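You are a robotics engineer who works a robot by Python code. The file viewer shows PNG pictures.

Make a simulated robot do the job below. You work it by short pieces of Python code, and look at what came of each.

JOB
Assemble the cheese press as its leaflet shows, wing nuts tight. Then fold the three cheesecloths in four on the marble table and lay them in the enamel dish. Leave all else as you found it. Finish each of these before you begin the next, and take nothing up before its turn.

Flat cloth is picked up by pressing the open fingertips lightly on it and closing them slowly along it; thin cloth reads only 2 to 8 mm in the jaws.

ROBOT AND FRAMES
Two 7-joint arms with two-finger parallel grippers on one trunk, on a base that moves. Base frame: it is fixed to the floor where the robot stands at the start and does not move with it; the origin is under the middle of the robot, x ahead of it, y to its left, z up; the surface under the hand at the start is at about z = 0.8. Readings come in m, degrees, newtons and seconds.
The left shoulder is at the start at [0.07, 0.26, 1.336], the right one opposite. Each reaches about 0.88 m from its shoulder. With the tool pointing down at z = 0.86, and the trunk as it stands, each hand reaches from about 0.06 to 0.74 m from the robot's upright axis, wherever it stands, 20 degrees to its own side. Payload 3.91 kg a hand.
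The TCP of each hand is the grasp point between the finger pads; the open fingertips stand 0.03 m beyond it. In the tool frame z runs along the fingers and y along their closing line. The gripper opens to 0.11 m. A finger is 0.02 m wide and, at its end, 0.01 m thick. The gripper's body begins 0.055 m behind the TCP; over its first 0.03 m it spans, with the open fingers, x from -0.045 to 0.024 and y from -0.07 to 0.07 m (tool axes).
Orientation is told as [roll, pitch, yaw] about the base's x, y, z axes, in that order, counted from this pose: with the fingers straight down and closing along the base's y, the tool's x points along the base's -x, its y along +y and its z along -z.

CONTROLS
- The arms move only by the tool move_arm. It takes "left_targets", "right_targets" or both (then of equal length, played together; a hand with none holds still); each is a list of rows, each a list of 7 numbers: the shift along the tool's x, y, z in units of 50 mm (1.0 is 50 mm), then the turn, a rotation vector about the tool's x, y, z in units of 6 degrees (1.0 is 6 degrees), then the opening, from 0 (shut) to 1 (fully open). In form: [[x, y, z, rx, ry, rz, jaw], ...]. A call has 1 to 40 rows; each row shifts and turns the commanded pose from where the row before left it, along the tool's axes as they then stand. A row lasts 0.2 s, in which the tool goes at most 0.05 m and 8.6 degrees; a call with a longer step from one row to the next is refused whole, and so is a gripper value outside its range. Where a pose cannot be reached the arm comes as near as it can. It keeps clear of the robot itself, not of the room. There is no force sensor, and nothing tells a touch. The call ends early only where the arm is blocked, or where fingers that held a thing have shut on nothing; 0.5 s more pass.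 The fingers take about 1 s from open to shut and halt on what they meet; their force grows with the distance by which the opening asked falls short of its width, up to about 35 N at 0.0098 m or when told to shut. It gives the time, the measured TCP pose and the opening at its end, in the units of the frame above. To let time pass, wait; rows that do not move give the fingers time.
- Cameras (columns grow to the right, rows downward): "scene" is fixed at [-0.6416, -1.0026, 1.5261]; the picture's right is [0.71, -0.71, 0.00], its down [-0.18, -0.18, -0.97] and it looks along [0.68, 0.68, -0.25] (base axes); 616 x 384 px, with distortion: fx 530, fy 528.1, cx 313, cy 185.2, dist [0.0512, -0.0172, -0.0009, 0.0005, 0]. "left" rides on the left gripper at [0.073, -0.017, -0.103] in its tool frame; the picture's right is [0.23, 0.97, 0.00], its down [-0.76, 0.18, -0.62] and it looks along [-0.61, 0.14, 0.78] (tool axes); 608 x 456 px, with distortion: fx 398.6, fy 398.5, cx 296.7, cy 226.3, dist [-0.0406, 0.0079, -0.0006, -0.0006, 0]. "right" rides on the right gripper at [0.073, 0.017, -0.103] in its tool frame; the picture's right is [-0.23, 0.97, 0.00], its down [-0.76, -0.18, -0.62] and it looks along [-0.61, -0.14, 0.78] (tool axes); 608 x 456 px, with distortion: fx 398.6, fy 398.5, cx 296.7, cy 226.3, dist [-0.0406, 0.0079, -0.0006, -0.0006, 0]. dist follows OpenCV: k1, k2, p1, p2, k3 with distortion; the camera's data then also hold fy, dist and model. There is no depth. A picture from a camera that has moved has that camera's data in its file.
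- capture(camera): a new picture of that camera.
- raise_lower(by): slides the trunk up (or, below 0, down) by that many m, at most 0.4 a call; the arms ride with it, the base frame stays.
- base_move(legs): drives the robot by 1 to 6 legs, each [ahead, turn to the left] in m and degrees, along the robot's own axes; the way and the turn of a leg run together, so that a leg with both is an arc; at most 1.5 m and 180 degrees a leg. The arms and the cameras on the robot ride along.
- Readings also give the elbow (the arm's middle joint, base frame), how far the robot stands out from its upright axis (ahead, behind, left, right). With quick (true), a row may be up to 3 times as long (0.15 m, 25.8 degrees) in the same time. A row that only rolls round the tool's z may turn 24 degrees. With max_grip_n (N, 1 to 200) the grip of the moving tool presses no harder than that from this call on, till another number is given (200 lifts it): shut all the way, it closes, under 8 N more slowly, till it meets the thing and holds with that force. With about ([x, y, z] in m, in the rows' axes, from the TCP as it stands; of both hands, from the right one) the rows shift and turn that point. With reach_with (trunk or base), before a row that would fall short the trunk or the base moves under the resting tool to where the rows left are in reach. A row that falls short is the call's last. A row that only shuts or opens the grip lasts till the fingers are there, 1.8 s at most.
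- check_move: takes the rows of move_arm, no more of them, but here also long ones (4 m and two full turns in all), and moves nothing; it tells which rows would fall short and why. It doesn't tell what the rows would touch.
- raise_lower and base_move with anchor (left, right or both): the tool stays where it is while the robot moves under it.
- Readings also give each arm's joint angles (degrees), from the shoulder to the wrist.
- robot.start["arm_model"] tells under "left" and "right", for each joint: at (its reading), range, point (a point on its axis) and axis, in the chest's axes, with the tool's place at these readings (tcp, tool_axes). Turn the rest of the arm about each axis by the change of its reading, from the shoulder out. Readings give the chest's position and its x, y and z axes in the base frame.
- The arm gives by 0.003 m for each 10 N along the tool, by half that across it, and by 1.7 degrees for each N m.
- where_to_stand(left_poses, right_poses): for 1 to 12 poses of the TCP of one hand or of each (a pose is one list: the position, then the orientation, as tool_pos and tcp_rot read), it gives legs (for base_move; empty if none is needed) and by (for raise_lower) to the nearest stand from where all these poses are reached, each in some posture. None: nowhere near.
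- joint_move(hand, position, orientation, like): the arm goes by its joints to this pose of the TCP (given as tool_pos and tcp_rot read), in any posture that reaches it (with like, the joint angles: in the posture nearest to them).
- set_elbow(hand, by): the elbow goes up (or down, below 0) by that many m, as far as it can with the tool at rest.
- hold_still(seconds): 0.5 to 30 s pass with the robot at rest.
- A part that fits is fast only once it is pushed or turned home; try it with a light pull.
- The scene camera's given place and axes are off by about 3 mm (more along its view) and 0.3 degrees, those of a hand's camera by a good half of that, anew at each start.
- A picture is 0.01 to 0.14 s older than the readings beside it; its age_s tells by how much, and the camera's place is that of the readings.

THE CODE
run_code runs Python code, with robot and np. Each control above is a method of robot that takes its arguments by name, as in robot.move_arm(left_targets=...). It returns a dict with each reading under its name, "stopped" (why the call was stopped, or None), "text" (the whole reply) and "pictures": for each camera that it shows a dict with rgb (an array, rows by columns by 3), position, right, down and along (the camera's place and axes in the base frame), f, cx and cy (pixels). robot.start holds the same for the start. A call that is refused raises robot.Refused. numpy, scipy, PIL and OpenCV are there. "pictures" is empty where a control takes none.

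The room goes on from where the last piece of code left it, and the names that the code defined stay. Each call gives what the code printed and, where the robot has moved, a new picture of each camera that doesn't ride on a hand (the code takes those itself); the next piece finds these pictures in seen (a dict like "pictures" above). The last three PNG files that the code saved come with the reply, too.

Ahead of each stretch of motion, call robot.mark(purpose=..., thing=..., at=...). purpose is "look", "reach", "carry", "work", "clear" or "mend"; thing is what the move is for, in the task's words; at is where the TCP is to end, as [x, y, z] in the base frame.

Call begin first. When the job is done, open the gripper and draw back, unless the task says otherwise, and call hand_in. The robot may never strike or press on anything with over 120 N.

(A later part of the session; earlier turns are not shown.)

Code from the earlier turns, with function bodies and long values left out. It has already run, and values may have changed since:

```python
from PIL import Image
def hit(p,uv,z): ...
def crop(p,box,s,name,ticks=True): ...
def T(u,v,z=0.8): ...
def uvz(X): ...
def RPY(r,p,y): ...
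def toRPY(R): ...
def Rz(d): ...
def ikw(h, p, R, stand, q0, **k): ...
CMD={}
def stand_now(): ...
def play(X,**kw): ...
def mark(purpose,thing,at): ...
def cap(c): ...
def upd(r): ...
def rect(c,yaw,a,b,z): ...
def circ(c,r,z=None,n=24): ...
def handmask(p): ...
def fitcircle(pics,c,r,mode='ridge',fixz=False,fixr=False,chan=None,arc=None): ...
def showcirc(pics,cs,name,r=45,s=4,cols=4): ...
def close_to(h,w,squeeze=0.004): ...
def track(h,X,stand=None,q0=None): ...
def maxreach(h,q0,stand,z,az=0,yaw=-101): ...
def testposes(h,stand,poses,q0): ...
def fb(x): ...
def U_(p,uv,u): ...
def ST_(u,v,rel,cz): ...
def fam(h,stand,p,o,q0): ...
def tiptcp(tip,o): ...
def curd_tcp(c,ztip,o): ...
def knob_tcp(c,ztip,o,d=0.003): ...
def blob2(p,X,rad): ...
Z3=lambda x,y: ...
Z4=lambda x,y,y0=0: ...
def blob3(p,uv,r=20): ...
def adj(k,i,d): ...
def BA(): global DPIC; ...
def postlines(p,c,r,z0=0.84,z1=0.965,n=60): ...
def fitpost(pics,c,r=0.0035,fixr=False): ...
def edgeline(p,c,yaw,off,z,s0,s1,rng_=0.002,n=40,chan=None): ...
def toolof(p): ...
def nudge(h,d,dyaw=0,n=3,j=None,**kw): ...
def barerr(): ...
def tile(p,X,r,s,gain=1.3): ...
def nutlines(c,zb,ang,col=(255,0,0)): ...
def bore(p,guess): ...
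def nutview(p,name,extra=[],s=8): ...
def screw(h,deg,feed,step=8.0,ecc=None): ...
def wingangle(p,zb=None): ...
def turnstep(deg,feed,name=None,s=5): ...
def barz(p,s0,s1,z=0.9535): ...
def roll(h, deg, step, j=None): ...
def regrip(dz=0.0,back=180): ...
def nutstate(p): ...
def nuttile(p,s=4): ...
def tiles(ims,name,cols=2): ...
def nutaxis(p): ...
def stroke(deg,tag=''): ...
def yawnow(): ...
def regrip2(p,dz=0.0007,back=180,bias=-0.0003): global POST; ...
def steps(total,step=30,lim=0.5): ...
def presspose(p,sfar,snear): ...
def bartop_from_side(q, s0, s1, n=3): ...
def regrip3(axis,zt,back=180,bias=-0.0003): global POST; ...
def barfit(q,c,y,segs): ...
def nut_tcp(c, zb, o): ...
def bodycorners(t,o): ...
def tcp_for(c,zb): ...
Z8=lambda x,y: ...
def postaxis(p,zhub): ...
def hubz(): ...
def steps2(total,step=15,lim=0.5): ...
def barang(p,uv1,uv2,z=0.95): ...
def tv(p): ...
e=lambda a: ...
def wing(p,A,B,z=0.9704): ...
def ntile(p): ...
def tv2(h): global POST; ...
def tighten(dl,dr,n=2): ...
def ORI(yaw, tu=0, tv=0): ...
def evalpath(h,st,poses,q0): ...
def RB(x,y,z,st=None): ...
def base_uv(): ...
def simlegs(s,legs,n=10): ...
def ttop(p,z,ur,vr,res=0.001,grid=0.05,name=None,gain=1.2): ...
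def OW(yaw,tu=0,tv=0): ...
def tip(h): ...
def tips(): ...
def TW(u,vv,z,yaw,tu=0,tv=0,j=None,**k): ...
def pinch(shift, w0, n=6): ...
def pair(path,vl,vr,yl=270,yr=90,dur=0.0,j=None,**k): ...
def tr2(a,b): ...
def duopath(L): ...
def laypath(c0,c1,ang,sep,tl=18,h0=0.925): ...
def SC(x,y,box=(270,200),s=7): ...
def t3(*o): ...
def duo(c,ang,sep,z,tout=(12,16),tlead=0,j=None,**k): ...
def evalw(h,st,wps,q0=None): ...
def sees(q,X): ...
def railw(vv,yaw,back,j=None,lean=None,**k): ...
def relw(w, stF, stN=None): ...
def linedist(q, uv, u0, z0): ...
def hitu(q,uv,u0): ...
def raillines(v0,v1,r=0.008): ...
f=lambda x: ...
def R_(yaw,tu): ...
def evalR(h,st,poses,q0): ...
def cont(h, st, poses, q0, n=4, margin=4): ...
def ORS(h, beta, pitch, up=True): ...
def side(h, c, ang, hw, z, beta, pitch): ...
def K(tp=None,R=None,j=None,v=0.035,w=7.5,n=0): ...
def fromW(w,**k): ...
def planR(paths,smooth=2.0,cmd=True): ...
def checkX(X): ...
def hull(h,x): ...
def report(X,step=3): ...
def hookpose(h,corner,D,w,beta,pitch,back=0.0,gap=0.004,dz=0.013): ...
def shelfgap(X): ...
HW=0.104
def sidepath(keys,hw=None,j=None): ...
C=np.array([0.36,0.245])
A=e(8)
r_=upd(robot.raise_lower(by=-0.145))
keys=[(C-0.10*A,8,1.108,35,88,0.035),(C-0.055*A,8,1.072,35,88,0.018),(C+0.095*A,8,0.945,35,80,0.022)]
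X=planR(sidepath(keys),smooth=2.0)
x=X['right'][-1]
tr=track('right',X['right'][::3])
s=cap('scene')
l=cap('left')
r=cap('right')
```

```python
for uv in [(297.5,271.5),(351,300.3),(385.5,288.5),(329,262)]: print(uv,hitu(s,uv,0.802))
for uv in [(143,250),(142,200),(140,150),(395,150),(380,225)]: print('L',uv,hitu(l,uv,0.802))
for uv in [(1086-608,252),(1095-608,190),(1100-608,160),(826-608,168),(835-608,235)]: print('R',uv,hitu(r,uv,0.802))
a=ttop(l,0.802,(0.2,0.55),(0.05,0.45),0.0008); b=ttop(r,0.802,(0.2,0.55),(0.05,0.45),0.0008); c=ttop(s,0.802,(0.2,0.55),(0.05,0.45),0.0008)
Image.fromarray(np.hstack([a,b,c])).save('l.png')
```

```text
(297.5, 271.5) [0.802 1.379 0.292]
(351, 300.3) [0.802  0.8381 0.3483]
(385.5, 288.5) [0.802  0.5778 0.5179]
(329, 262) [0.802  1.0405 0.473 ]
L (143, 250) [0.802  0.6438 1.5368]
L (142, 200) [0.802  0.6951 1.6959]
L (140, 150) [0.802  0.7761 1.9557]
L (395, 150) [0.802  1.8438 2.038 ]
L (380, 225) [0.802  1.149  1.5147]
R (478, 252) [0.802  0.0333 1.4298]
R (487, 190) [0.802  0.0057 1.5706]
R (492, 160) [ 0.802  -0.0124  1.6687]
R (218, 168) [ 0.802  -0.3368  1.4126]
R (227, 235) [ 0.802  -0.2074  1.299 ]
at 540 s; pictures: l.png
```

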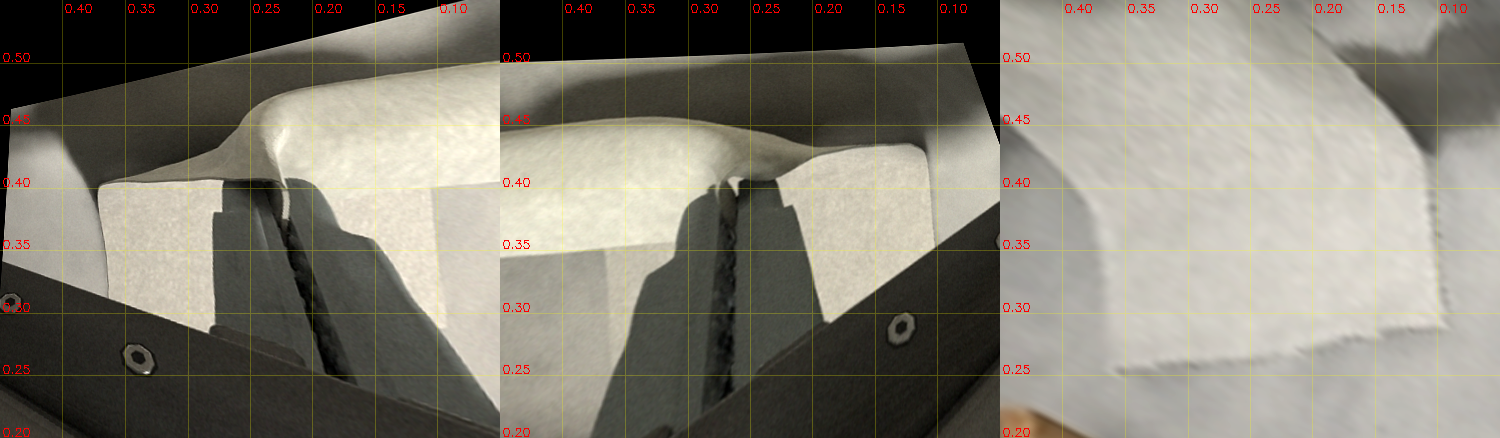

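```python
Hm=np.array([0.270,0.2255]); A=e(7.5)
keys=[(Hm+0.105*A,7.5,0.885,35,86,0.028),(Hm+0.035*A,7.5,0.832,35,90,0.02)]
X=planR(sidepath(keys),smooth=2.0)
ok=checkX(X); report(X)
x=X['left'][-1]; print(hull('left',x).round(3)[:8]); tr=track('left',X['left'][::2]); print([uvz(p).round(3) for p in tr[-1][2]])
```

```text
11 rows: every row is in reach
left hand u 0.23 0.513 v 0.319 0.495 z min 0.826 | elbow u max 0.24 v 0.7 0.71 ik 0.0
right hand u 0.272 0.57 v -0.001 0.165 z min 0.826 | elbow u max 0.31 v -0.25 -0.21 ik 0.0
[[0.233 0.432 0.862]
 [0.23  0.45  0.886]
 [0.248 0.319 0.942]
 [0.245 0.336 0.966]
 [0.301 0.442 0.862]
 [0.299 0.459 0.886]
 [0.316 0.328 0.942]
 [0.314 0.345 0.966]]
[array([-0.068,  0.432,  1.155]), array([-0.078,  0.504,  1.155]), array([0.011, 0.573, 1.164]), array([0.238, 0.714, 1.172]), array([0.282, 0.504, 1.077]), array([0.278, 0.459, 1.015]), array([0.282, 0.427, 0.97 ])]
at 540 s; pictures: scene
```

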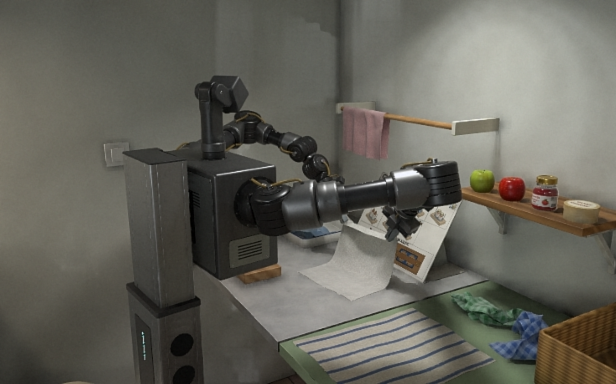

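```python
mark('work','white cheesecloth',T(*(Hm+0.035*A),0.86))
print(play(X)); tips()
s=cap('scene'); l=cap('left'); r=cap('right')
Image.fromarray(np.hstack([l['rgb'],r['rgb']])).save('l.png')
crop(s,(260,220,420,320),6,'s.png')
a=ttop(l,0.802,(0.2,0.5),(0.05,0.42),0.0007); b=ttop(r,0.802,(0.2,0.5),(0.05,0.42),0.0007)
Image.fromarray(np.hstack([a,b])).save('r.png')
```

```text
True
tips L [0.2916 0.3336 0.8311] R [0.319  0.127  0.8304] w 0.002 0.0027
at 542 s; pictures: scene, l.png, s.png, r.png
```

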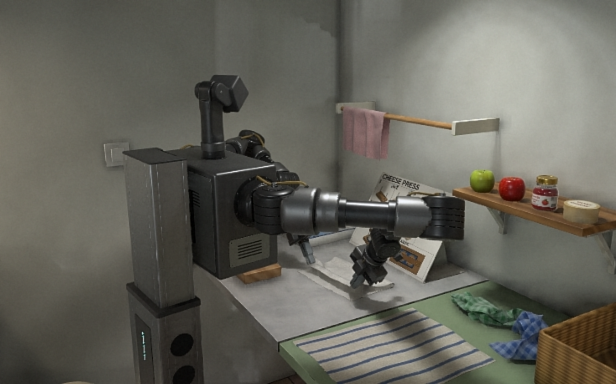

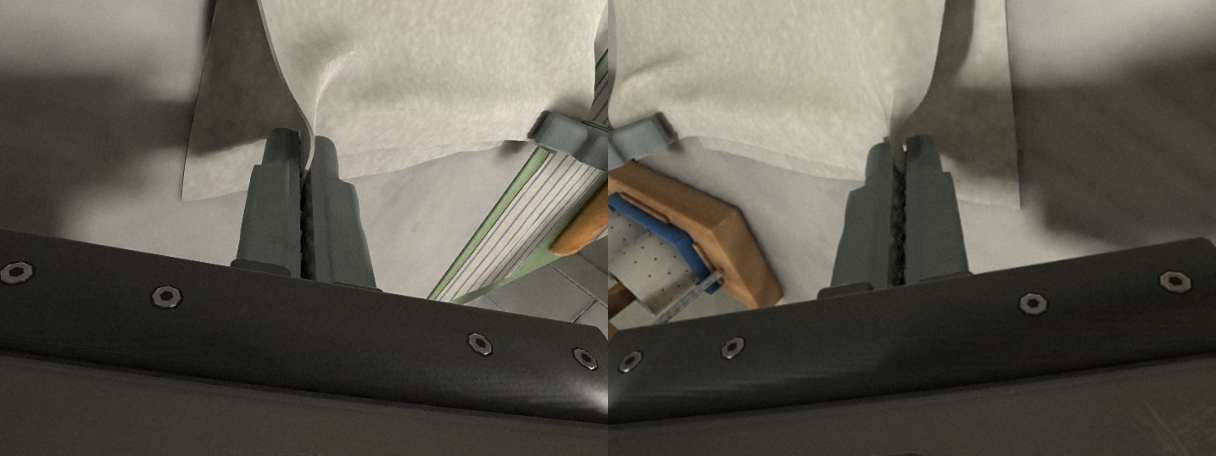

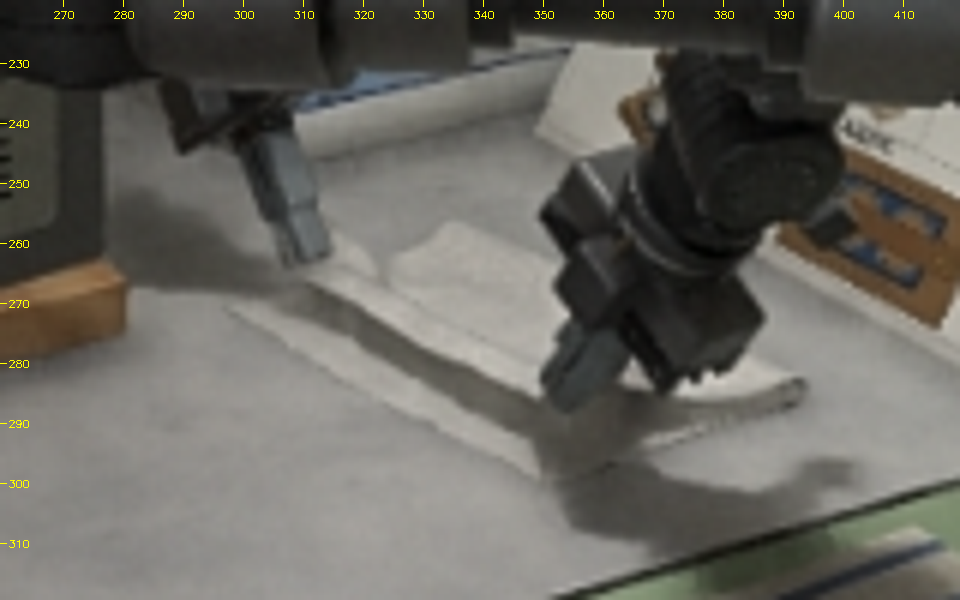

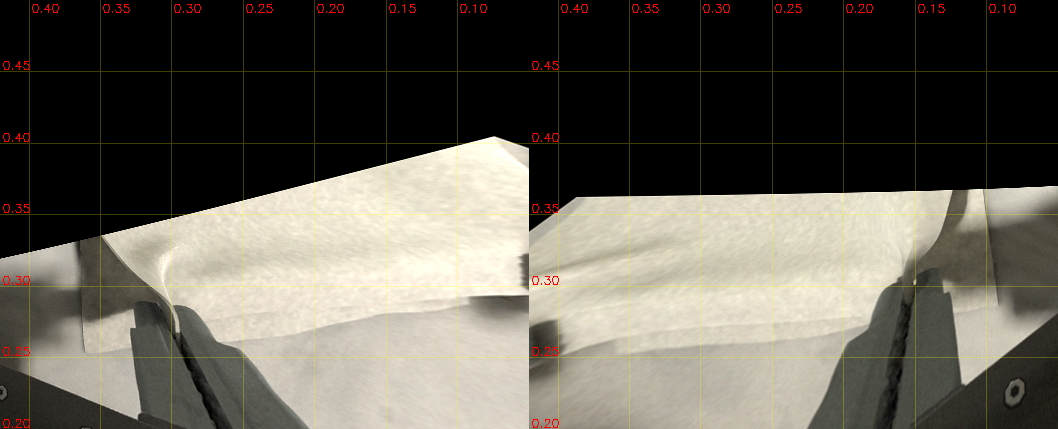

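```python
c1=Hm+0.027*A
P=sidepath([(c1,7.5,0.818,35,90,0.012)])
X=planR(P,smooth=1.0)
mark('work','white cheesecloth',T(*c1,0.843)); print(play(X))
P={h:[K(*side(h,c1,7.5,HW+0.003,0.819,35,90),0.2,n=3),K(*side(h,c1,7.5,HW+0.035,0.828,35,90),0.25,v=0.018),K(*side(h,c1+0.02*A,7.5,HW+0.035,0.875,25,90),0.4,v=0.025)] for h in ('left','right')}
X=planR(P,smooth=1.0); ok=checkX(X); report(X)
if ok:
    mark('clear','white cheesecloth',T(*c1,0.90)); print(play(X)); tips()
s=cap('scene'); l=cap('left'); r=cap('right')
Image.fromarray(np.hstack([l['rgb'],r['rgb']])).save('l.png')
crop(s,(260,220,420,320),6,'s.png')
a=ttop(l,0.804,(0.2,0.5),(0.05,0.42),0.0007); b=ttop(r,0.804,(0.2,0.5),(0.05,0.42),0.0007)
Image.fromarray(np.hstack([a,b])).save('r.png')
```

```text
True
8 rows: every row is in reach
left hand u 0.219 0.395 v 0.318 0.498 z min 0.808 | elbow u max 0.24 v 0.71 0.73 ik 0.0
right hand u 0.265 0.452 v -0.033 0.14 z min 0.808 | elbow u max 0.29 v -0.27 -0.26 ik 0.0
True
tips L [0.299  0.3703 0.874 ] R [0.335  0.0941 0.8733] w 0.0439 0.0439
at 547 s; pictures: scene, l.png, s.png, r.png
```

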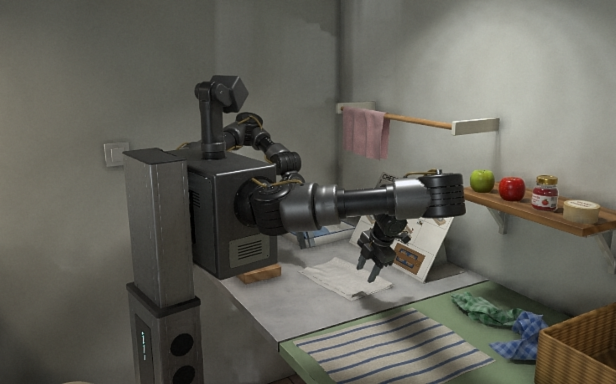

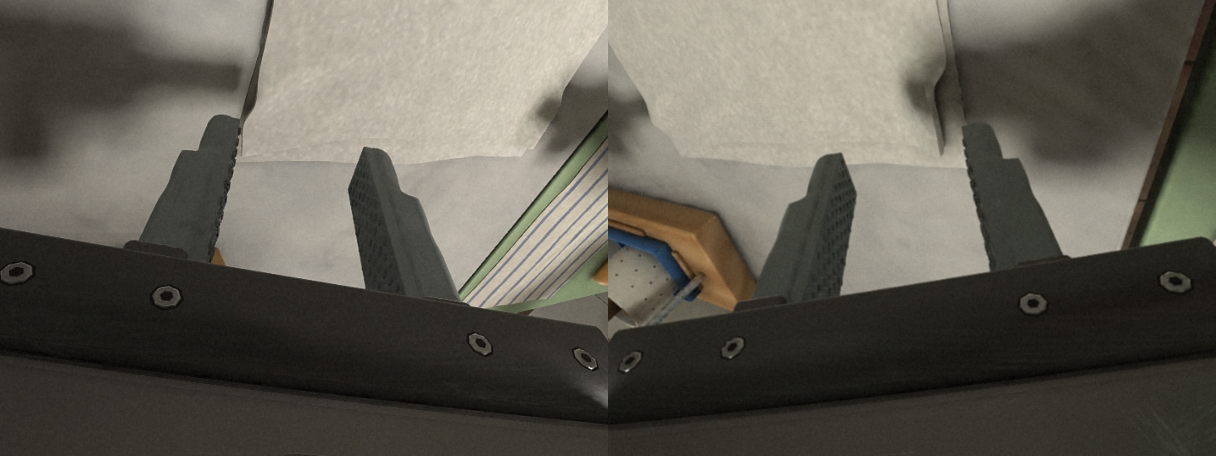

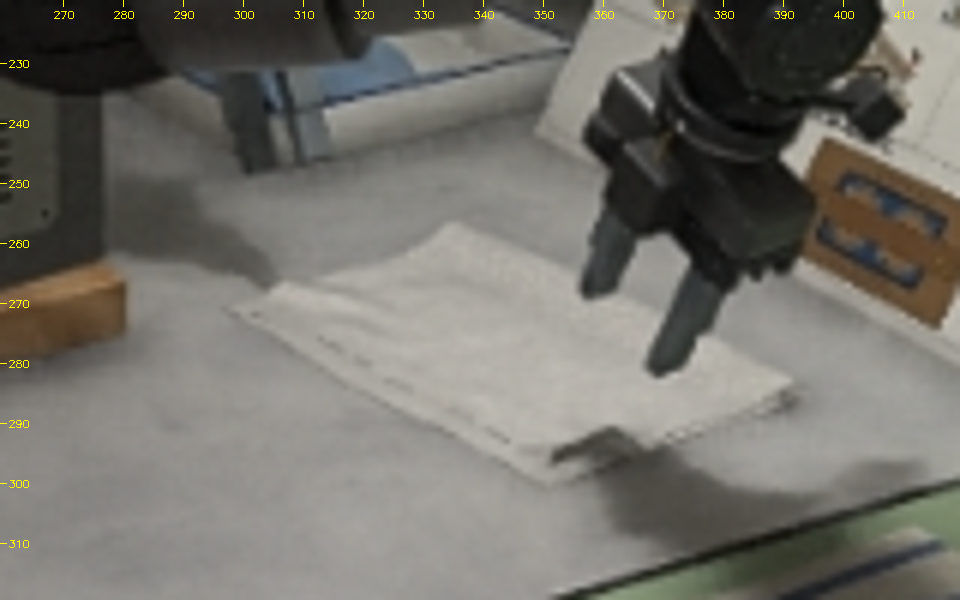

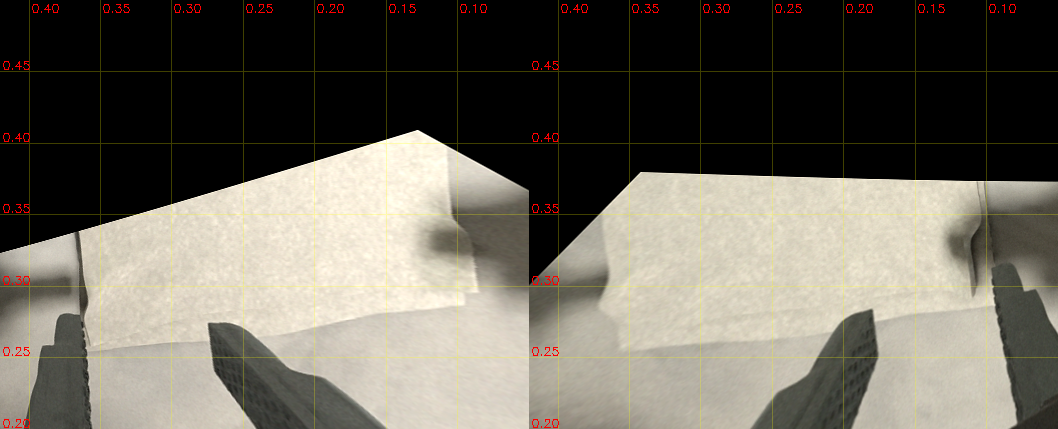

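```python
for uv,z in [((334.5,256.5),0.815),((334.5,256.5),0.82),((392,283.3),0.812),((391,287),0.802),((297.5,271.3),0.802),((350.8,300.3),0.802)]: print(uv,z,uvz(hit(s,uv,z)))
Image.fromarray(np.hstack([ttop(s,0.804,(0.2,0.52),(0.05,0.42),0.0007),ttop(s,0.815,(0.2,0.52),(0.05,0.42),0.0007)])).save('s.png')
```

```text
(334.5, 256.5) 0.815 [0.4133 0.3806 0.815 ]
(334.5, 256.5) 0.82 [0.4067 0.3703 0.82  ]
(392, 283.3) 0.812 [0.4548 0.1104 0.812 ]
(391, 287) 0.802 [0.449  0.1075 0.802 ]
(297.5, 271.3) 0.802 [0.2535 0.3595 0.802 ]
(350.8, 300.3) 0.802 [0.2895 0.0951 0.802 ]
at 547 s; pictures: s.png
```

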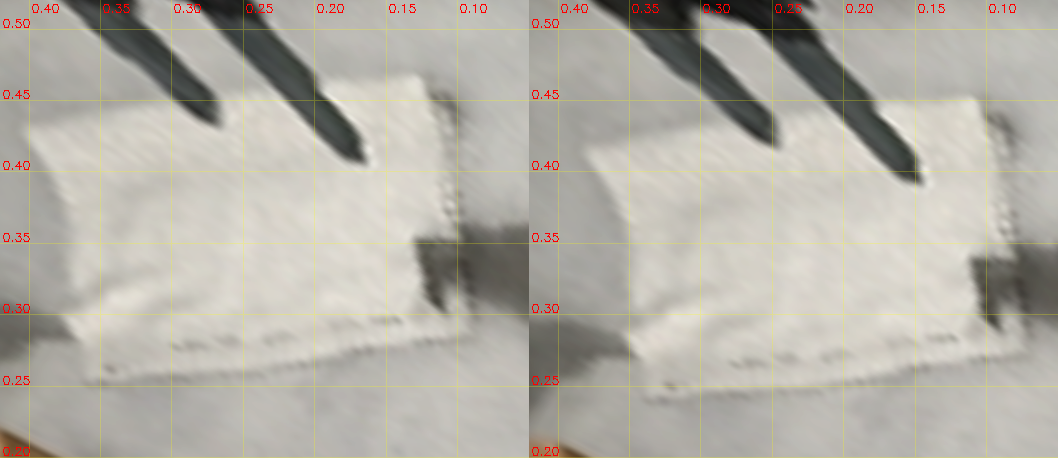

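```python
Hm=np.array([0.2715,0.2275]); AN=7.2; A=e(AN); N_=e(AN+90)
c2=Hm+0.076*A; SEP=0.12
Lw,Rw=duo(c2,AN,SEP,0.835,(16,12),j=0.47)
pl=c2+SEP/2*A+0.055*N_; pr=c2-SEP/2*A-0.055*N_
Lm=TW(pl[0],pl[1],0.865,180+AN,-14,-10,j=0.47); Rm=TW(pr[0],pr[1],0.865,180+AN,11,10,j=0.47)
X=planR({'left':[fromW(Lm,v=0.035),fromW(Lw,v=0.025)],'right':[fromW(Rm,v=0.035),fromW(Rw,v=0.025)]},smooth=2.0)
ok=checkX(X); report(X,2)
for h in X:
    tr=track(h,X[h][::2]); print(h,tr[-1][0].round(0),[uvz(p).round(3) for p in tr[-1][2]][3:])
```

```text
9 rows: every row is in reach
left hand u 0.239 0.552 v 0.173 0.484 z min 0.832 | elbow u max 0.29 v 0.41 0.7 ik 0.0
right hand u 0.211 0.452 v -0.023 0.3 z min 0.833 | elbow u max 0.36 v -0.25 0.06 ik 0.0
left [ 103.  -19. -131.   59.  -56.   48.   -8.] [array([0.285, 0.408, 1.212]), array([0.426, 0.248, 1.115]), array([0.465, 0.26 , 1.049]), array([0.45 , 0.257, 0.996])]
right [ 106.    1. -116.  130.  -66.  -14.   36.] [array([0.357, 0.061, 1.248]), array([0.24 , 0.225, 1.13 ]), array([0.243, 0.216, 1.053]), array([0.254, 0.218, 0.999])]
at 547 s; pictures: scene
```

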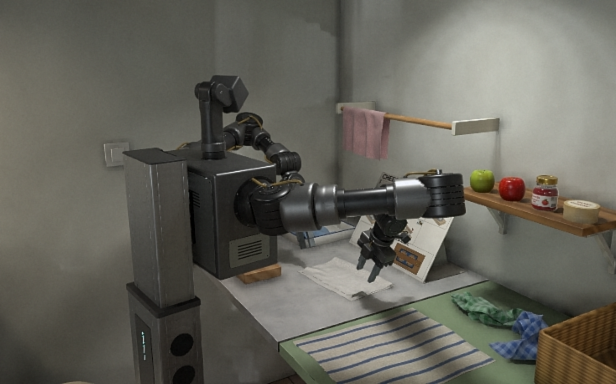

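```python
from scipy.spatial import cKDTree
def handcloud(h,x):
    R=RPY(*x[3:6]); w=x[6]*0.055; sg=-1 if h=='left' else 1
    def box(xr,yr,zr,s=0.008): return np.array(np.meshgrid(*[np.linspace(a,b,max(2,int(abs(b-a)/s)+1)) for a,b in (xr,yr,zr)])).reshape(3,-1).T
    P=np.vstack([box((-0.045,0.024),(-0.07,0.07),(-0.085,-0.055)),box((-0.042,0.042),(-0.042,0.042),(-0.16,-0.085)),box((0.04,0.105),(0,sg*0.035),(-0.135,-0.10)),box((-0.01,0.01),(w,w+0.015),(-0.055,0.03)),box((-0.01,0.01),(-w-0.015,-w),(-0.055,0.03))])
    return x[:3]+P@R.T
def handgap(X): return np.array([cKDTree(handcloud('left',a)).query(handcloud('right',b))[0].min() for a,b in zip(X['left'],X['right'])]).round(3)
g=handgap(X); print(g)
if g.min()>0.015:
    mark('reach','white cheesecloth',T(*c2,0.865)); print(play(X)); tips()
    l=cap('left'); r=cap('right')
    Image.fromarray(np.hstack([l['rgb'],r['rgb']])).save('l.png')
    a=ttop(l,0.804,(0.2,0.5),(0.05,0.42),0.0007); b=ttop(r,0.804,(0.2,0.5),(0.05,0.42),0.0007)
    Image.fromarray(np.hstack([a,b])).save('r.png')
```

```text
[0.211 0.199 0.166 0.113 0.077 0.083 0.05  0.039 0.041 0.042]
True
tips L [0.4065 0.2451 0.8346] R [0.2872 0.23   0.8336] w 0.051 0.0507
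at 549 s; pictures: scene, l.png, r.png
```

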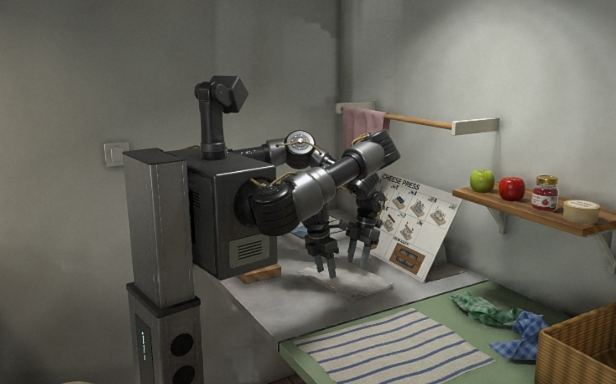

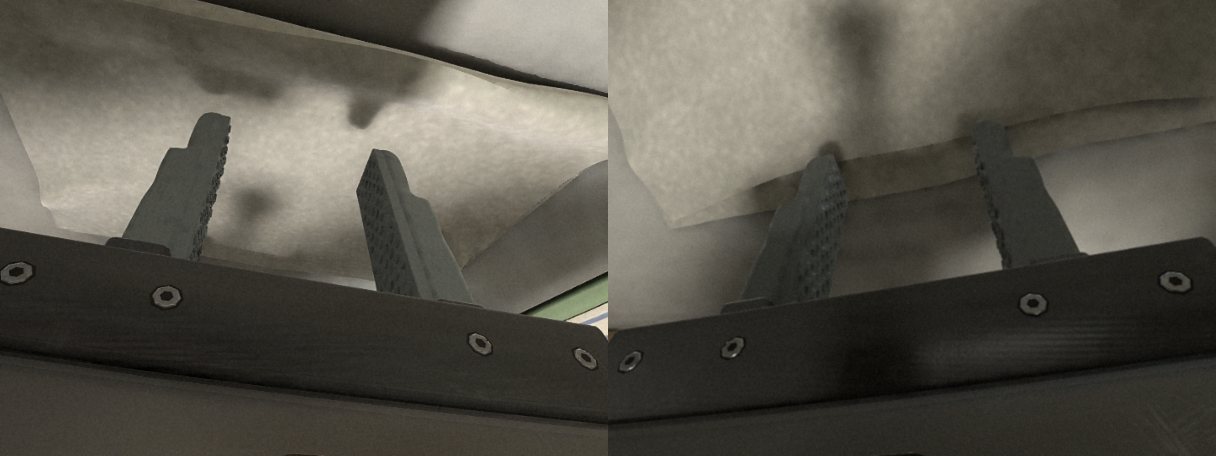

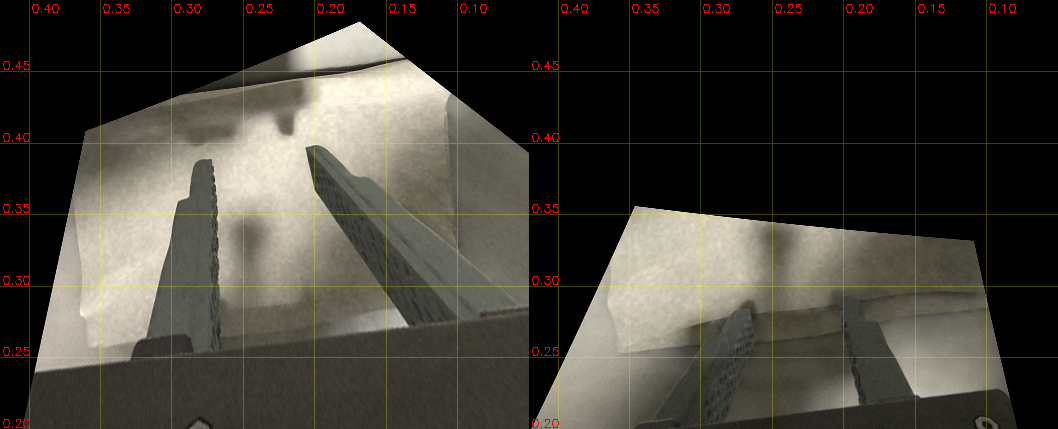

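```python
c2=Hm+0.080*A; SEP=0.121
Lw,_=duo(c2,AN,SEP,0.8012,(16,12),j=0.47,v=0.012); _,Rw=duo(c2,AN,SEP,0.8010,(16,12),j=0.47,v=0.012)
X=planR({'left':[fromW(Lw)],'right':[fromW(Rw)]},smooth=1.5)
mark('reach','white cheesecloth',T(*c2,0.831)); print(play(X)); tips()
```

```text
True
tips L [0.4107 0.2457 0.805 ] R [0.2902 0.2304 0.8038] w 0.051 0.0507
at 550 s; pictures: scene
```

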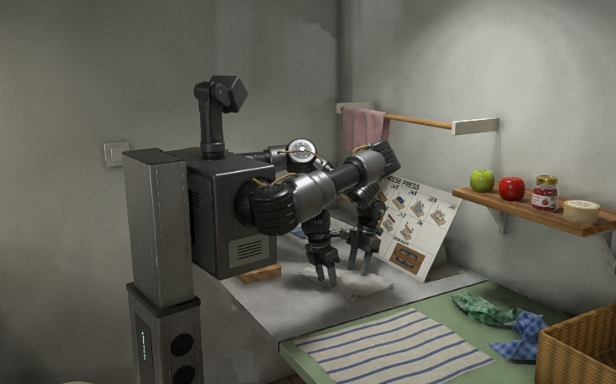

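```python
mark('work','white cheesecloth',T(*c2,0.831))
print(pinch({'left':[0,0,0],'right':[0,0,0]},0.0517,8)); tips()
l=cap('left'); r=cap('right'); s=cap('scene')
Image.fromarray(np.hstack([l['rgb'],r['rgb']])).save('l.png'); crop(s,(260,220,420,320),6,'s.png')
```

```text
True
tips L [0.411  0.2446 0.8051] R [0.2904 0.2299 0.8038] w 0.0034 0.0044
at 564 s; pictures: scene, l.png, s.png
```

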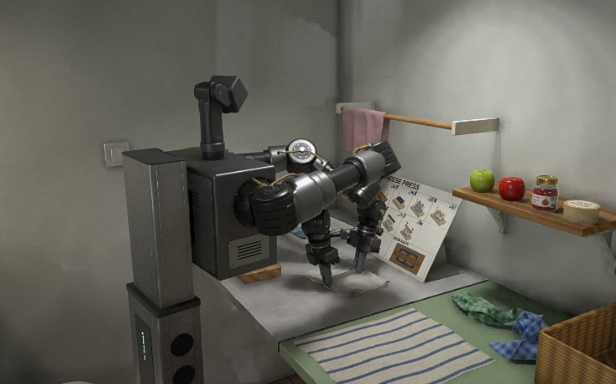

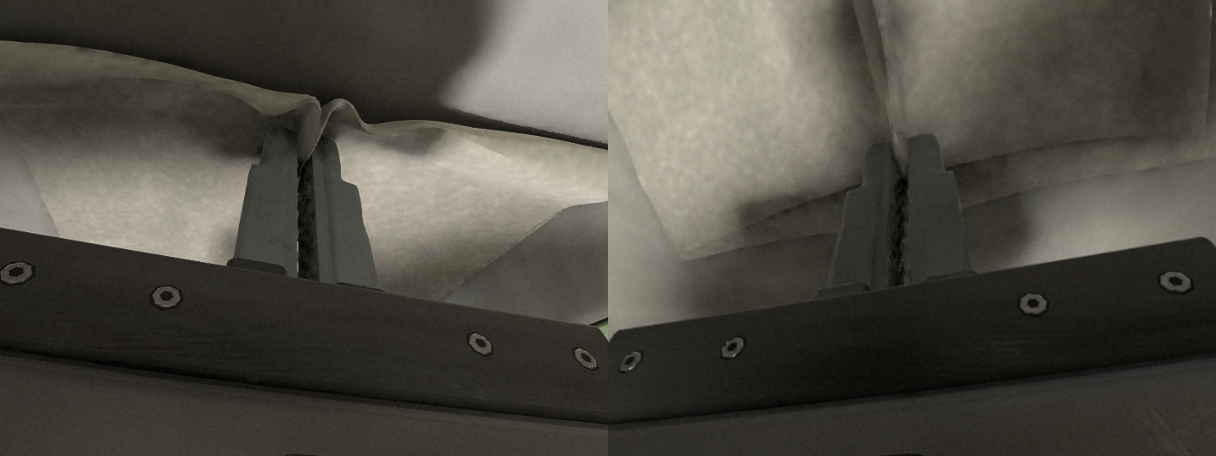

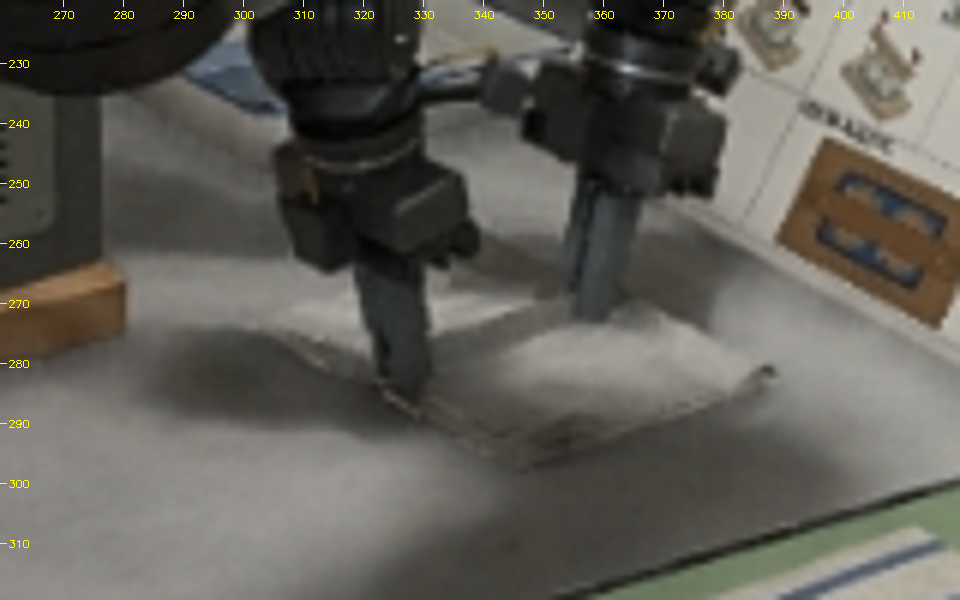

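```python
def duoK(c,ang,z,tout,lead,sep=None,j=None,v=0.035,n=0):
    a,b=duo(c,ang,SEP if sep is None else sep,z,tout,lead,j=j); return fromW(a,v=v,n=n),fromW(b,v=v,n=n)
def duoX(L,smooth=2.0): return planR({'left':[a for a,b in L],'right':[b for a,b in L]},smooth=smooth)
C=np.array([0.365,0.245])
L1=[duoK(c2,AN,0.87,(15,13),0,v=0.025),duoK(c2+[0.01,0.003],AN+8,0.93,(12,16),-4,v=0.025),duoK(C+[0.06,0.03],66,0.945,(7,21),-30,v=0.03)]
X=duoX(L1); ok=checkX(X); report(X,2); print(handgap(X))
L2=[duoK(C+[-0.025,0.085],66,0.82,(7,21),-18,v=0.025)]
X2=duoX(L1+L2); ok2=checkX(X2); report(X2,2); print(hull('right',X2['right'][-1]).round(3)[:8],hull('left',X2['left'][-1]).round(3)[:8])
```

```text
15 rows: every row is in reach
left hand u 0.327 0.556 v 0.173 0.486 z min 0.798 | elbow u max 0.28 v 0.39 0.64 ik 0.002
right hand u 0.211 0.411 v 0.136 0.3 z min 0.799 | elbow u max 0.36 v 0.03 0.07 ik 0.0
[0.043 0.043 0.043 0.043 0.043 0.044 0.044 0.042 0.038 0.036 0.035 0.035
 0.036 0.039 0.042 0.044]
22 rows: every row is in reach
left hand u 0.258 0.556 v 0.173 0.531 z min 0.798 | elbow u max 0.28 v 0.39 0.68 ik 0.002
right hand u 0.193 0.405 v 0.136 0.341 z min 0.799 | elbow u max 0.36 v 0.04 0.1 ik 0.0
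[[0.206 0.249 0.858]
 [0.193 0.243 0.885]
 [0.324 0.188 0.901]
 [0.312 0.182 0.927]
 [0.228 0.31  0.883]
 [0.216 0.304 0.909]
 [0.347 0.248 0.925]
 [0.334 0.242 0.952]] [[0.264 0.391 0.884]
 [0.258 0.398 0.912]
 [0.387 0.339 0.927]
 [0.38  0.346 0.956]
 [0.294 0.453 0.876]
 [0.287 0.46  0.904]
 [0.416 0.401 0.919]
 [0.409 0.408 0.947]]
at 564 s; pictures: scene
```

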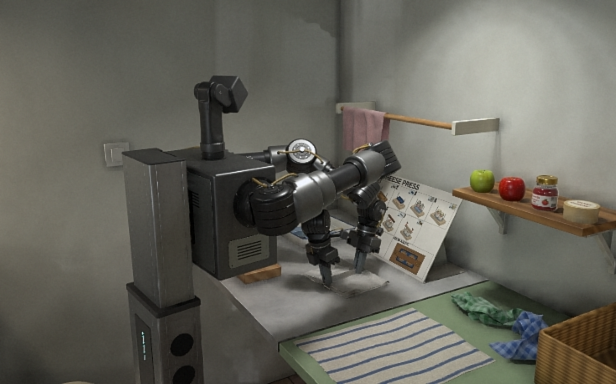

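```python
mark('work','white cheesecloth',T(*(C+[0.06,0.03]),0.97)); print(play(X)); tips()
l=cap('left'); r=cap('right'); s=cap('scene')
Image.fromarray(np.hstack([l['rgb'],r['rgb']])).save('l.png'); crop(s,(280,190,440,310),6,'s.png')
```

```text
True
tips L [0.4499 0.3309 0.9449] R [0.4001 0.22   0.9443] w 0.0031 0.0037
at 568 s; pictures: scene, l.png, s.png
```

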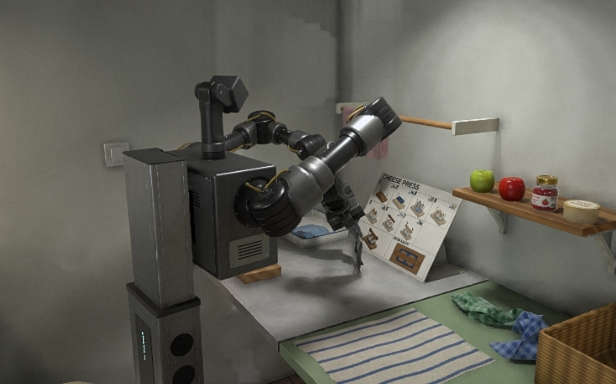

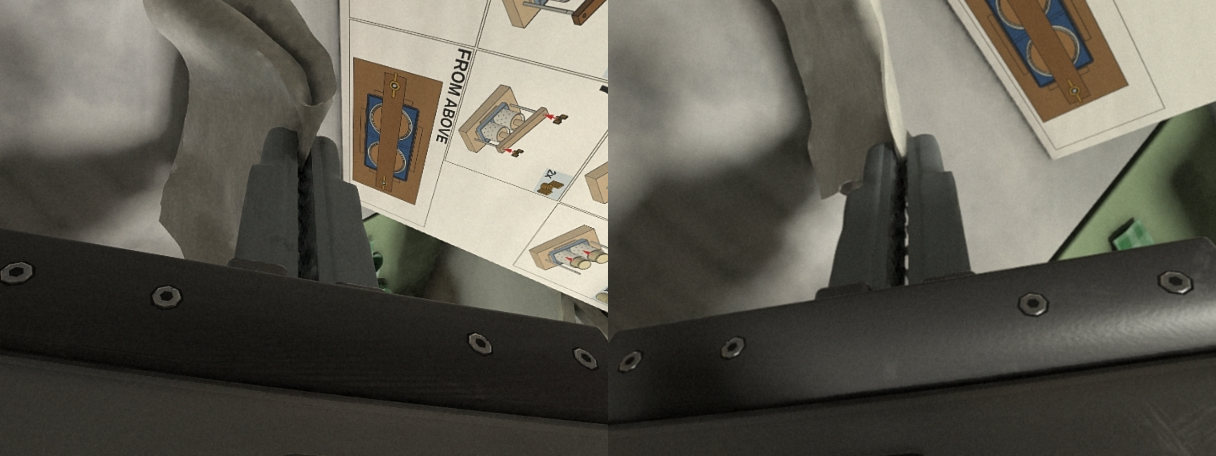

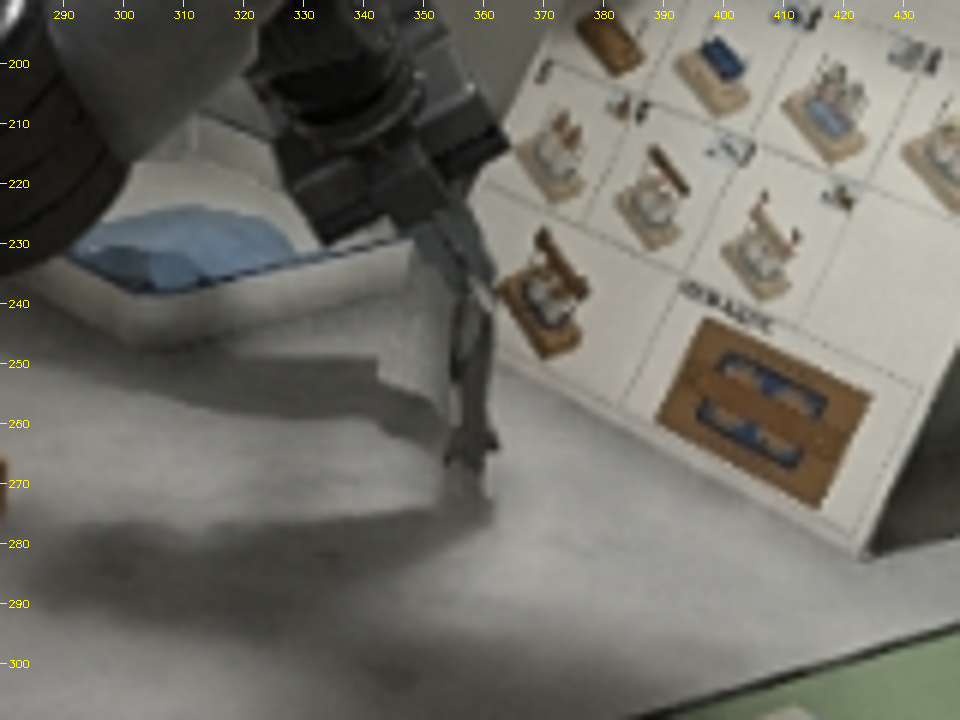

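```python
X=duoX(L2); ok=checkX(X)
if ok:
    mark('work','white cheesecloth',T(*(C+[-0.025,0.085]),0.848)); print(play(X)); tips()
l=cap('left'); r=cap('right'); s=cap('scene')
Image.fromarray(np.hstack([l['rgb'],r['rgb']])).save('l.png'); crop(s,(270,200,430,320),6,'s.png')
a=ttop(l,0.808,(0.2,0.52),(0.15,0.5),0.0007); b=ttop(r,0.808,(0.2,0.52),(0.15,0.5),0.0007)
Image.fromarray(np.hstack([a,b])).save('r.png')
```

```text
9 rows: every row is in reach
True
tips L [0.3651 0.3856 0.8191] R [0.3151 0.2752 0.8192] w 0.0031 0.0037
at 570 s; pictures: scene, l.png, s.png, r.png
```

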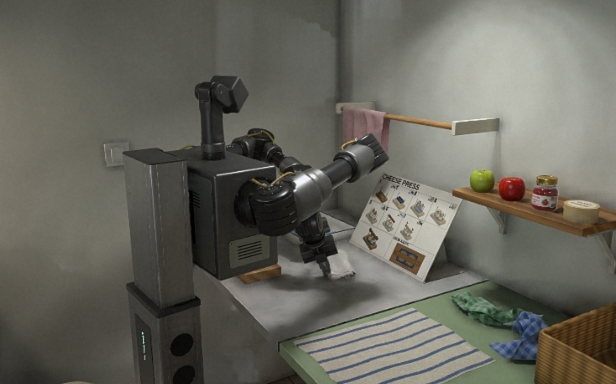

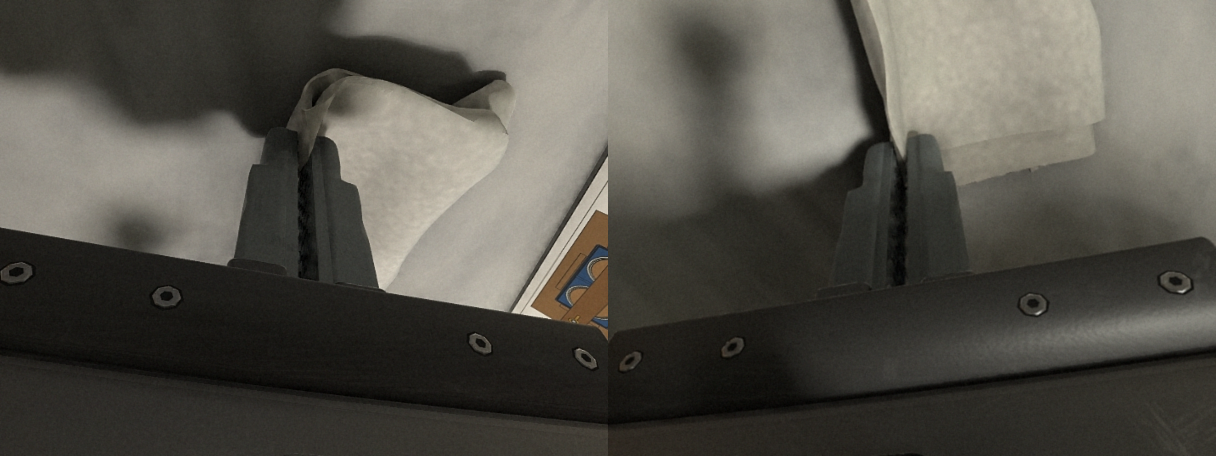

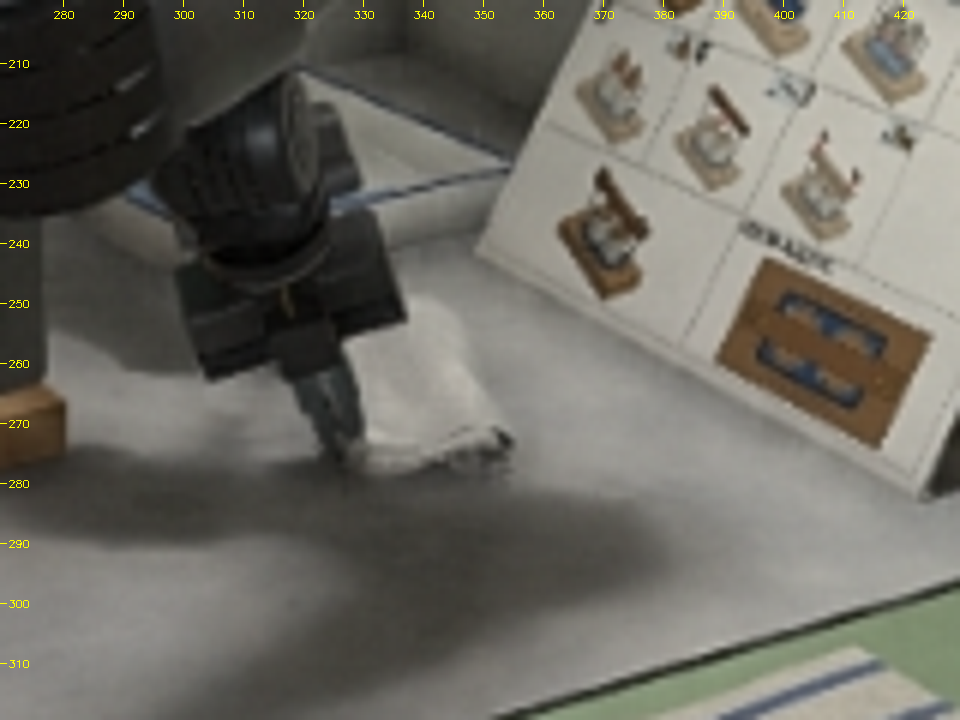

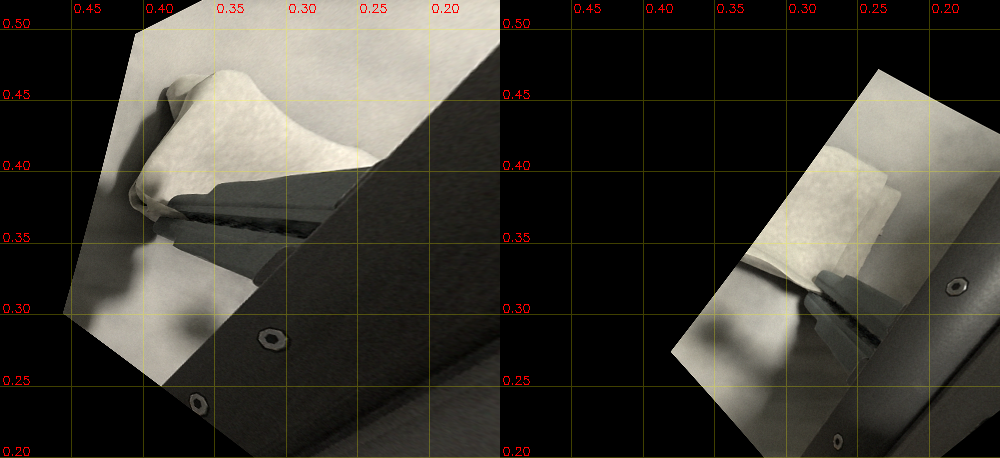

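```python
Lup=[duoK([0.355,0.325],66,0.88,(7,21),-15,v=0.025),duoK([0.386,0.315],66,0.985,(7,21),-10,v=0.035)]
Xup=duoX(Lup); ok=checkX(Xup); report(Xup,2)
```

```text
8 rows: every row is in reach
left hand u 0.258 0.475 v 0.318 0.531 z min 0.816 | elbow u max 0.26 v 0.63 0.67 ik 0.0
right hand u 0.193 0.406 v 0.161 0.341 z min 0.814 | elbow u max 0.35 v -0.03 0.11 ik 0.0
at 570 s; pictures: scene
```

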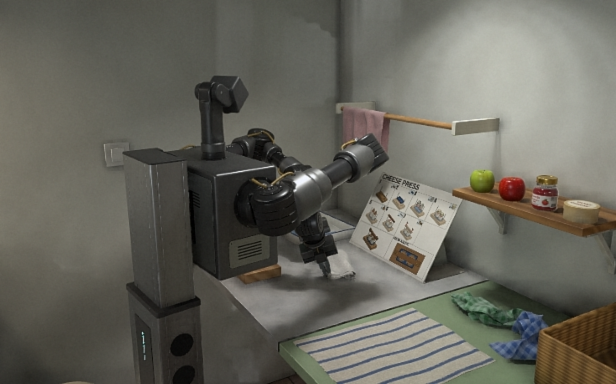

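```python
stD=ST_(-0.054,0.256,38.2,1.155)
qs={h:track(h,Xup[h])[-1][0] for h in Xup}
for h in Xup:
    x=Xup[h][-1]; q,e_,pts=ikw(h,x[:3],RPY(*x[3:6]),stand_now(),qs[h])
    s0=stand_now(); loc=(pts-np.array([s0[0],s0[1],0]))@Rz(s0[2]); ptsD=loc@Rz(stD[2]).T+np.array([stD[0],stD[1],0])
    print(h,q.round(0),[uvz(p).round(2) for p in ptsD][2:])
def dishkeys(du,dv,dz,tout):
    return [duoK([0.43+du,0.642+dv*0.6],96,0.985,tout,-20),duoK([0.535+du,0.687+dv],96,0.96+dz,tout,-33,v=0.03),duoK([0.55+du,0.689+dv],96,0.928+dz,tout,-35,v=0.02),duoK([0.525+du,0.686+dv],96,0.899+dz,tout,-34,v=0.02),duoK([0.442+du,0.677+dv],96,0.829+dz,tout,-22,v=0.02),duoK([0.43+du,0.676+dv],96,0.819+dz,tout,-19,v=0.012)]
for du,dv,dz,tout in [(0.015,0.03,0.01,(5,23)),(0.015,0.05,0.01,(2,26))]:
    ks=dishkeys(du,dv,dz,tout); print(du,dv,tout)
    for i,h in enumerate(('left','right')):
        evalR(h,stD,[(uvz(k[i]['tp']),k[i]['R']) for k in ks],qs[h])
        Hh=np.array([hull(h,np.r_[k[i]['tp']-0.03*k[i]['R'][:,2],toRPY(k[i]['R']),0]) for k in ks]); print('   hull v',Hh[...,1].min().round(3),Hh[...,1].max().round(3),'last',Hh[-1,:8].round(3).tolist())
```

```text
left [ 115.   16. -105.   99.  -66.   18.   55.] [array([-0.1 ,  0.59,  1.2 ]), array([0.06, 0.77, 1.3 ]), array([0.26, 0.65, 1.27]), array([0.29, 0.65, 1.2 ]), array([0.3 , 0.65, 1.15])]
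right [ 123.   14. -109.  126.  -59.   -3.  -36.] [array([0.25, 0.13, 1.21]), array([0.45, 0.24, 1.35]), array([0.31, 0.4 , 1.26]), array([0.31, 0.43, 1.19]), array([0.32, 0.45, 1.14])]
0.015 0.03 (5, 23)
   l ok  [111, 10, -111, 72, -59, 19, 35] el [0.1  0.76 1.28] J5 [0.32 0.71 1.26] J6 [0.36 0.73 1.19]
   l ok  [102, 1, -116, 42, -46, 23, 23] el [0.14 0.72 1.22] J5 [0.38 0.76 1.21] J6 [0.42 0.78 1.15]
   l ok  [98, 0, -117, 38, -41, 22, 22] el [0.15 0.71 1.2 ] J5 [0.38 0.76 1.17] J6 [0.43 0.78 1.12]
   l ok  [97, 5, -113, 49, -41, 14, 23] el [0.13 0.74 1.19] J5 [0.36 0.76 1.15] J6 [0.41 0.78 1.09]
   l ok  [95, 11, -115, 62, -48, 11, 26] el [0.11 0.77 1.18] J5 [0.33 0.77 1.11] J6 [0.37 0.78 1.04]
   l ok  [95, 10, -116, 61, -50, 13, 25] el [0.11 0.77 1.17] J5 [0.33 0.76 1.11] J6 [0.37 0.78 1.04]
   hull v 0.672 0.887 last [[0.349, 0.718, 0.89], [0.339, 0.72, 0.918], [0.48, 0.734, 0.936], [0.47, 0.735, 0.964], [0.343, 0.786, 0.884], [0.333, 0.788, 0.912], [0.474, 0.802, 0.93], [0.464, 0.804, 0.958]]
   r ok  [118, 10, -114, 102, -58, -6, -56] el [0.45 0.27 1.32] J5 [0.37 0.48 1.25] J6 [0.39 0.51 1.17]
   r ok  [112, 4, -122, 80, -53, -12, -70] el [0.44 0.32 1.28] J5 [0.42 0.54 1.21] J6 [0.45 0.56 1.14]
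   r ok  [109, 3, -124, 78, -50, -16, -72] el [0.45 0.32 1.26] J5 [0.43 0.54 1.17] J6 [0.46 0.57 1.1 ]
   r ok  [106, 3, -124, 81, -51, -19, -68] el [0.45 0.33 1.25] J5 [0.42 0.54 1.15] J6 [0.44 0.56 1.07]
   r ok  [101, 2, -121, 87, -49, -18, -63] el [0.45 0.34 1.21] J5 [0.39 0.53 1.1 ] J6 [0.39 0.56 1.03]
   r ok  [99, 3, -121, 87, -48, -16, -64] el [0.45 0.34 1.2 ] J5 [0.39 0.53 1.09] J6 [0.39 0.55 1.02]
   hull v 0.509 0.699 last [[0.369, 0.567, 0.863], [0.361, 0.555, 0.889], [0.501, 0.572, 0.908], [0.493, 0.56, 0.934], [0.358, 0.63, 0.89], [0.35, 0.618, 0.916], [0.49, 0.635, 0.934], [0.482, 0.622, 0.96]]
0.015 0.05 (2, 26)
   l ok  [111, 10, -112, 71, -60, 17, 35] el [0.1  0.75 1.28] J5 [0.33 0.71 1.26] J6 [0.36 0.73 1.19]
   l ok  [102, 0, -118, 38, -46, 23, 22] el [0.15 0.71 1.22] J5 [0.38 0.76 1.21] J6 [0.42 0.79 1.15]
   l ok  [98, -2, -119, 34, -41, 23, 21] el [0.16 0.71 1.19] J5 [0.39 0.76 1.17] J6 [0.43 0.79 1.12]
   l ok  [97, 5, -115, 46, -42, 14, 21] el [0.14 0.74 1.19] J5 [0.36 0.77 1.15] J6 [0.41 0.79 1.09]
   l ok  [95, 11, -116, 60, -49, 10, 24] el [0.11 0.77 1.18] J5 [0.34 0.77 1.11] J6 [0.37 0.79 1.04]
   l ok  [95, 10, -117, 59, -51, 12, 24] el [0.11 0.77 1.17] J5 [0.34 0.77 1.11] J6 [0.37 0.79 1.04]
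   hull v 0.68 0.9 last [[0.35, 0.734, 0.888], [0.34, 0.734, 0.916], [0.481, 0.749, 0.934], [0.471, 0.749, 0.962], [0.343, 0.803, 0.886], [0.333, 0.803, 0.914], [0.474, 0.817, 0.931], [0.464, 0.817, 0.96]]
   r ok  [117, 11, -114, 101, -56, -9, -57] el [0.46 0.27 1.31] J5 [0.38 0.48 1.24] J6 [0.39 0.51 1.17]
   r ok  [111, 3, -121, 77, -51, -13, -72] el [0.44 0.32 1.27] J5 [0.43 0.54 1.2 ] J6 [0.45 0.57 1.13]
   r ok  [107, 3, -123, 75, -48, -17, -73] el [0.45 0.33 1.25] J5 [0.44 0.55 1.17] J6 [0.46 0.58 1.1 ]
   r ok  [105, 2, -123, 78, -48, -20, -70] el [0.45 0.33 1.24] J5 [0.42 0.55 1.14] J6 [0.44 0.57 1.07]
   r ok  [99, 2, -121, 84, -46, -19, -66] el [0.45 0.34 1.2 ] J5 [0.39 0.54 1.09] J6 [0.39 0.56 1.02]
   r ok  [98, 2, -120, 84, -45, -17, -66] el [0.45 0.34 1.19] J5 [0.39 0.54 1.09] J6 [0.39 0.56 1.02]
   hull v 0.517 0.711 last [[0.37, 0.585, 0.86], [0.362, 0.571, 0.885], [0.502, 0.589, 0.904], [0.494, 0.575, 0.929], [0.358, 0.646, 0.889], [0.35, 0.632, 0.915], [0.491, 0.65, 0.933], [0.483, 0.636, 0.959]]
at 570 s; pictures: none, as the robot has not moved
```

```python
mark('carry','white cheesecloth',T(0.445,0.704,0.857))
print(play(Xup)); tips()
r_=upd(robot.base_move(legs=[[0.06,30]])); CMD.clear(); print(r_['stopped'],base_uv()); tips()
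l=cap('left'); r=cap('right'); s=cap('scene')
Image.fromarray(np.hstack([l['rgb'],r['rgb']])).save('l.png')
a=ttop(l,0.81,(0.3,0.66),(0.48,0.9),0.0008); b=ttop(r,0.81,(0.3,0.66),(0.48,0.9),0.0008)
Image.fromarray(np.hstack([a,b])).save('r.png')
```

```text
True
tips L [0.4109 0.3706 0.9843] R [0.3614 0.26   0.984 ] w 0.0031 0.0037
None [-0.0595  0.2574 38.5   ]
tips L [0.3265 0.6369 0.9845] R [0.3394 0.5162 0.9839] w 0.0031 0.0037
at 576 s; pictures: scene, l.png, r.png
```

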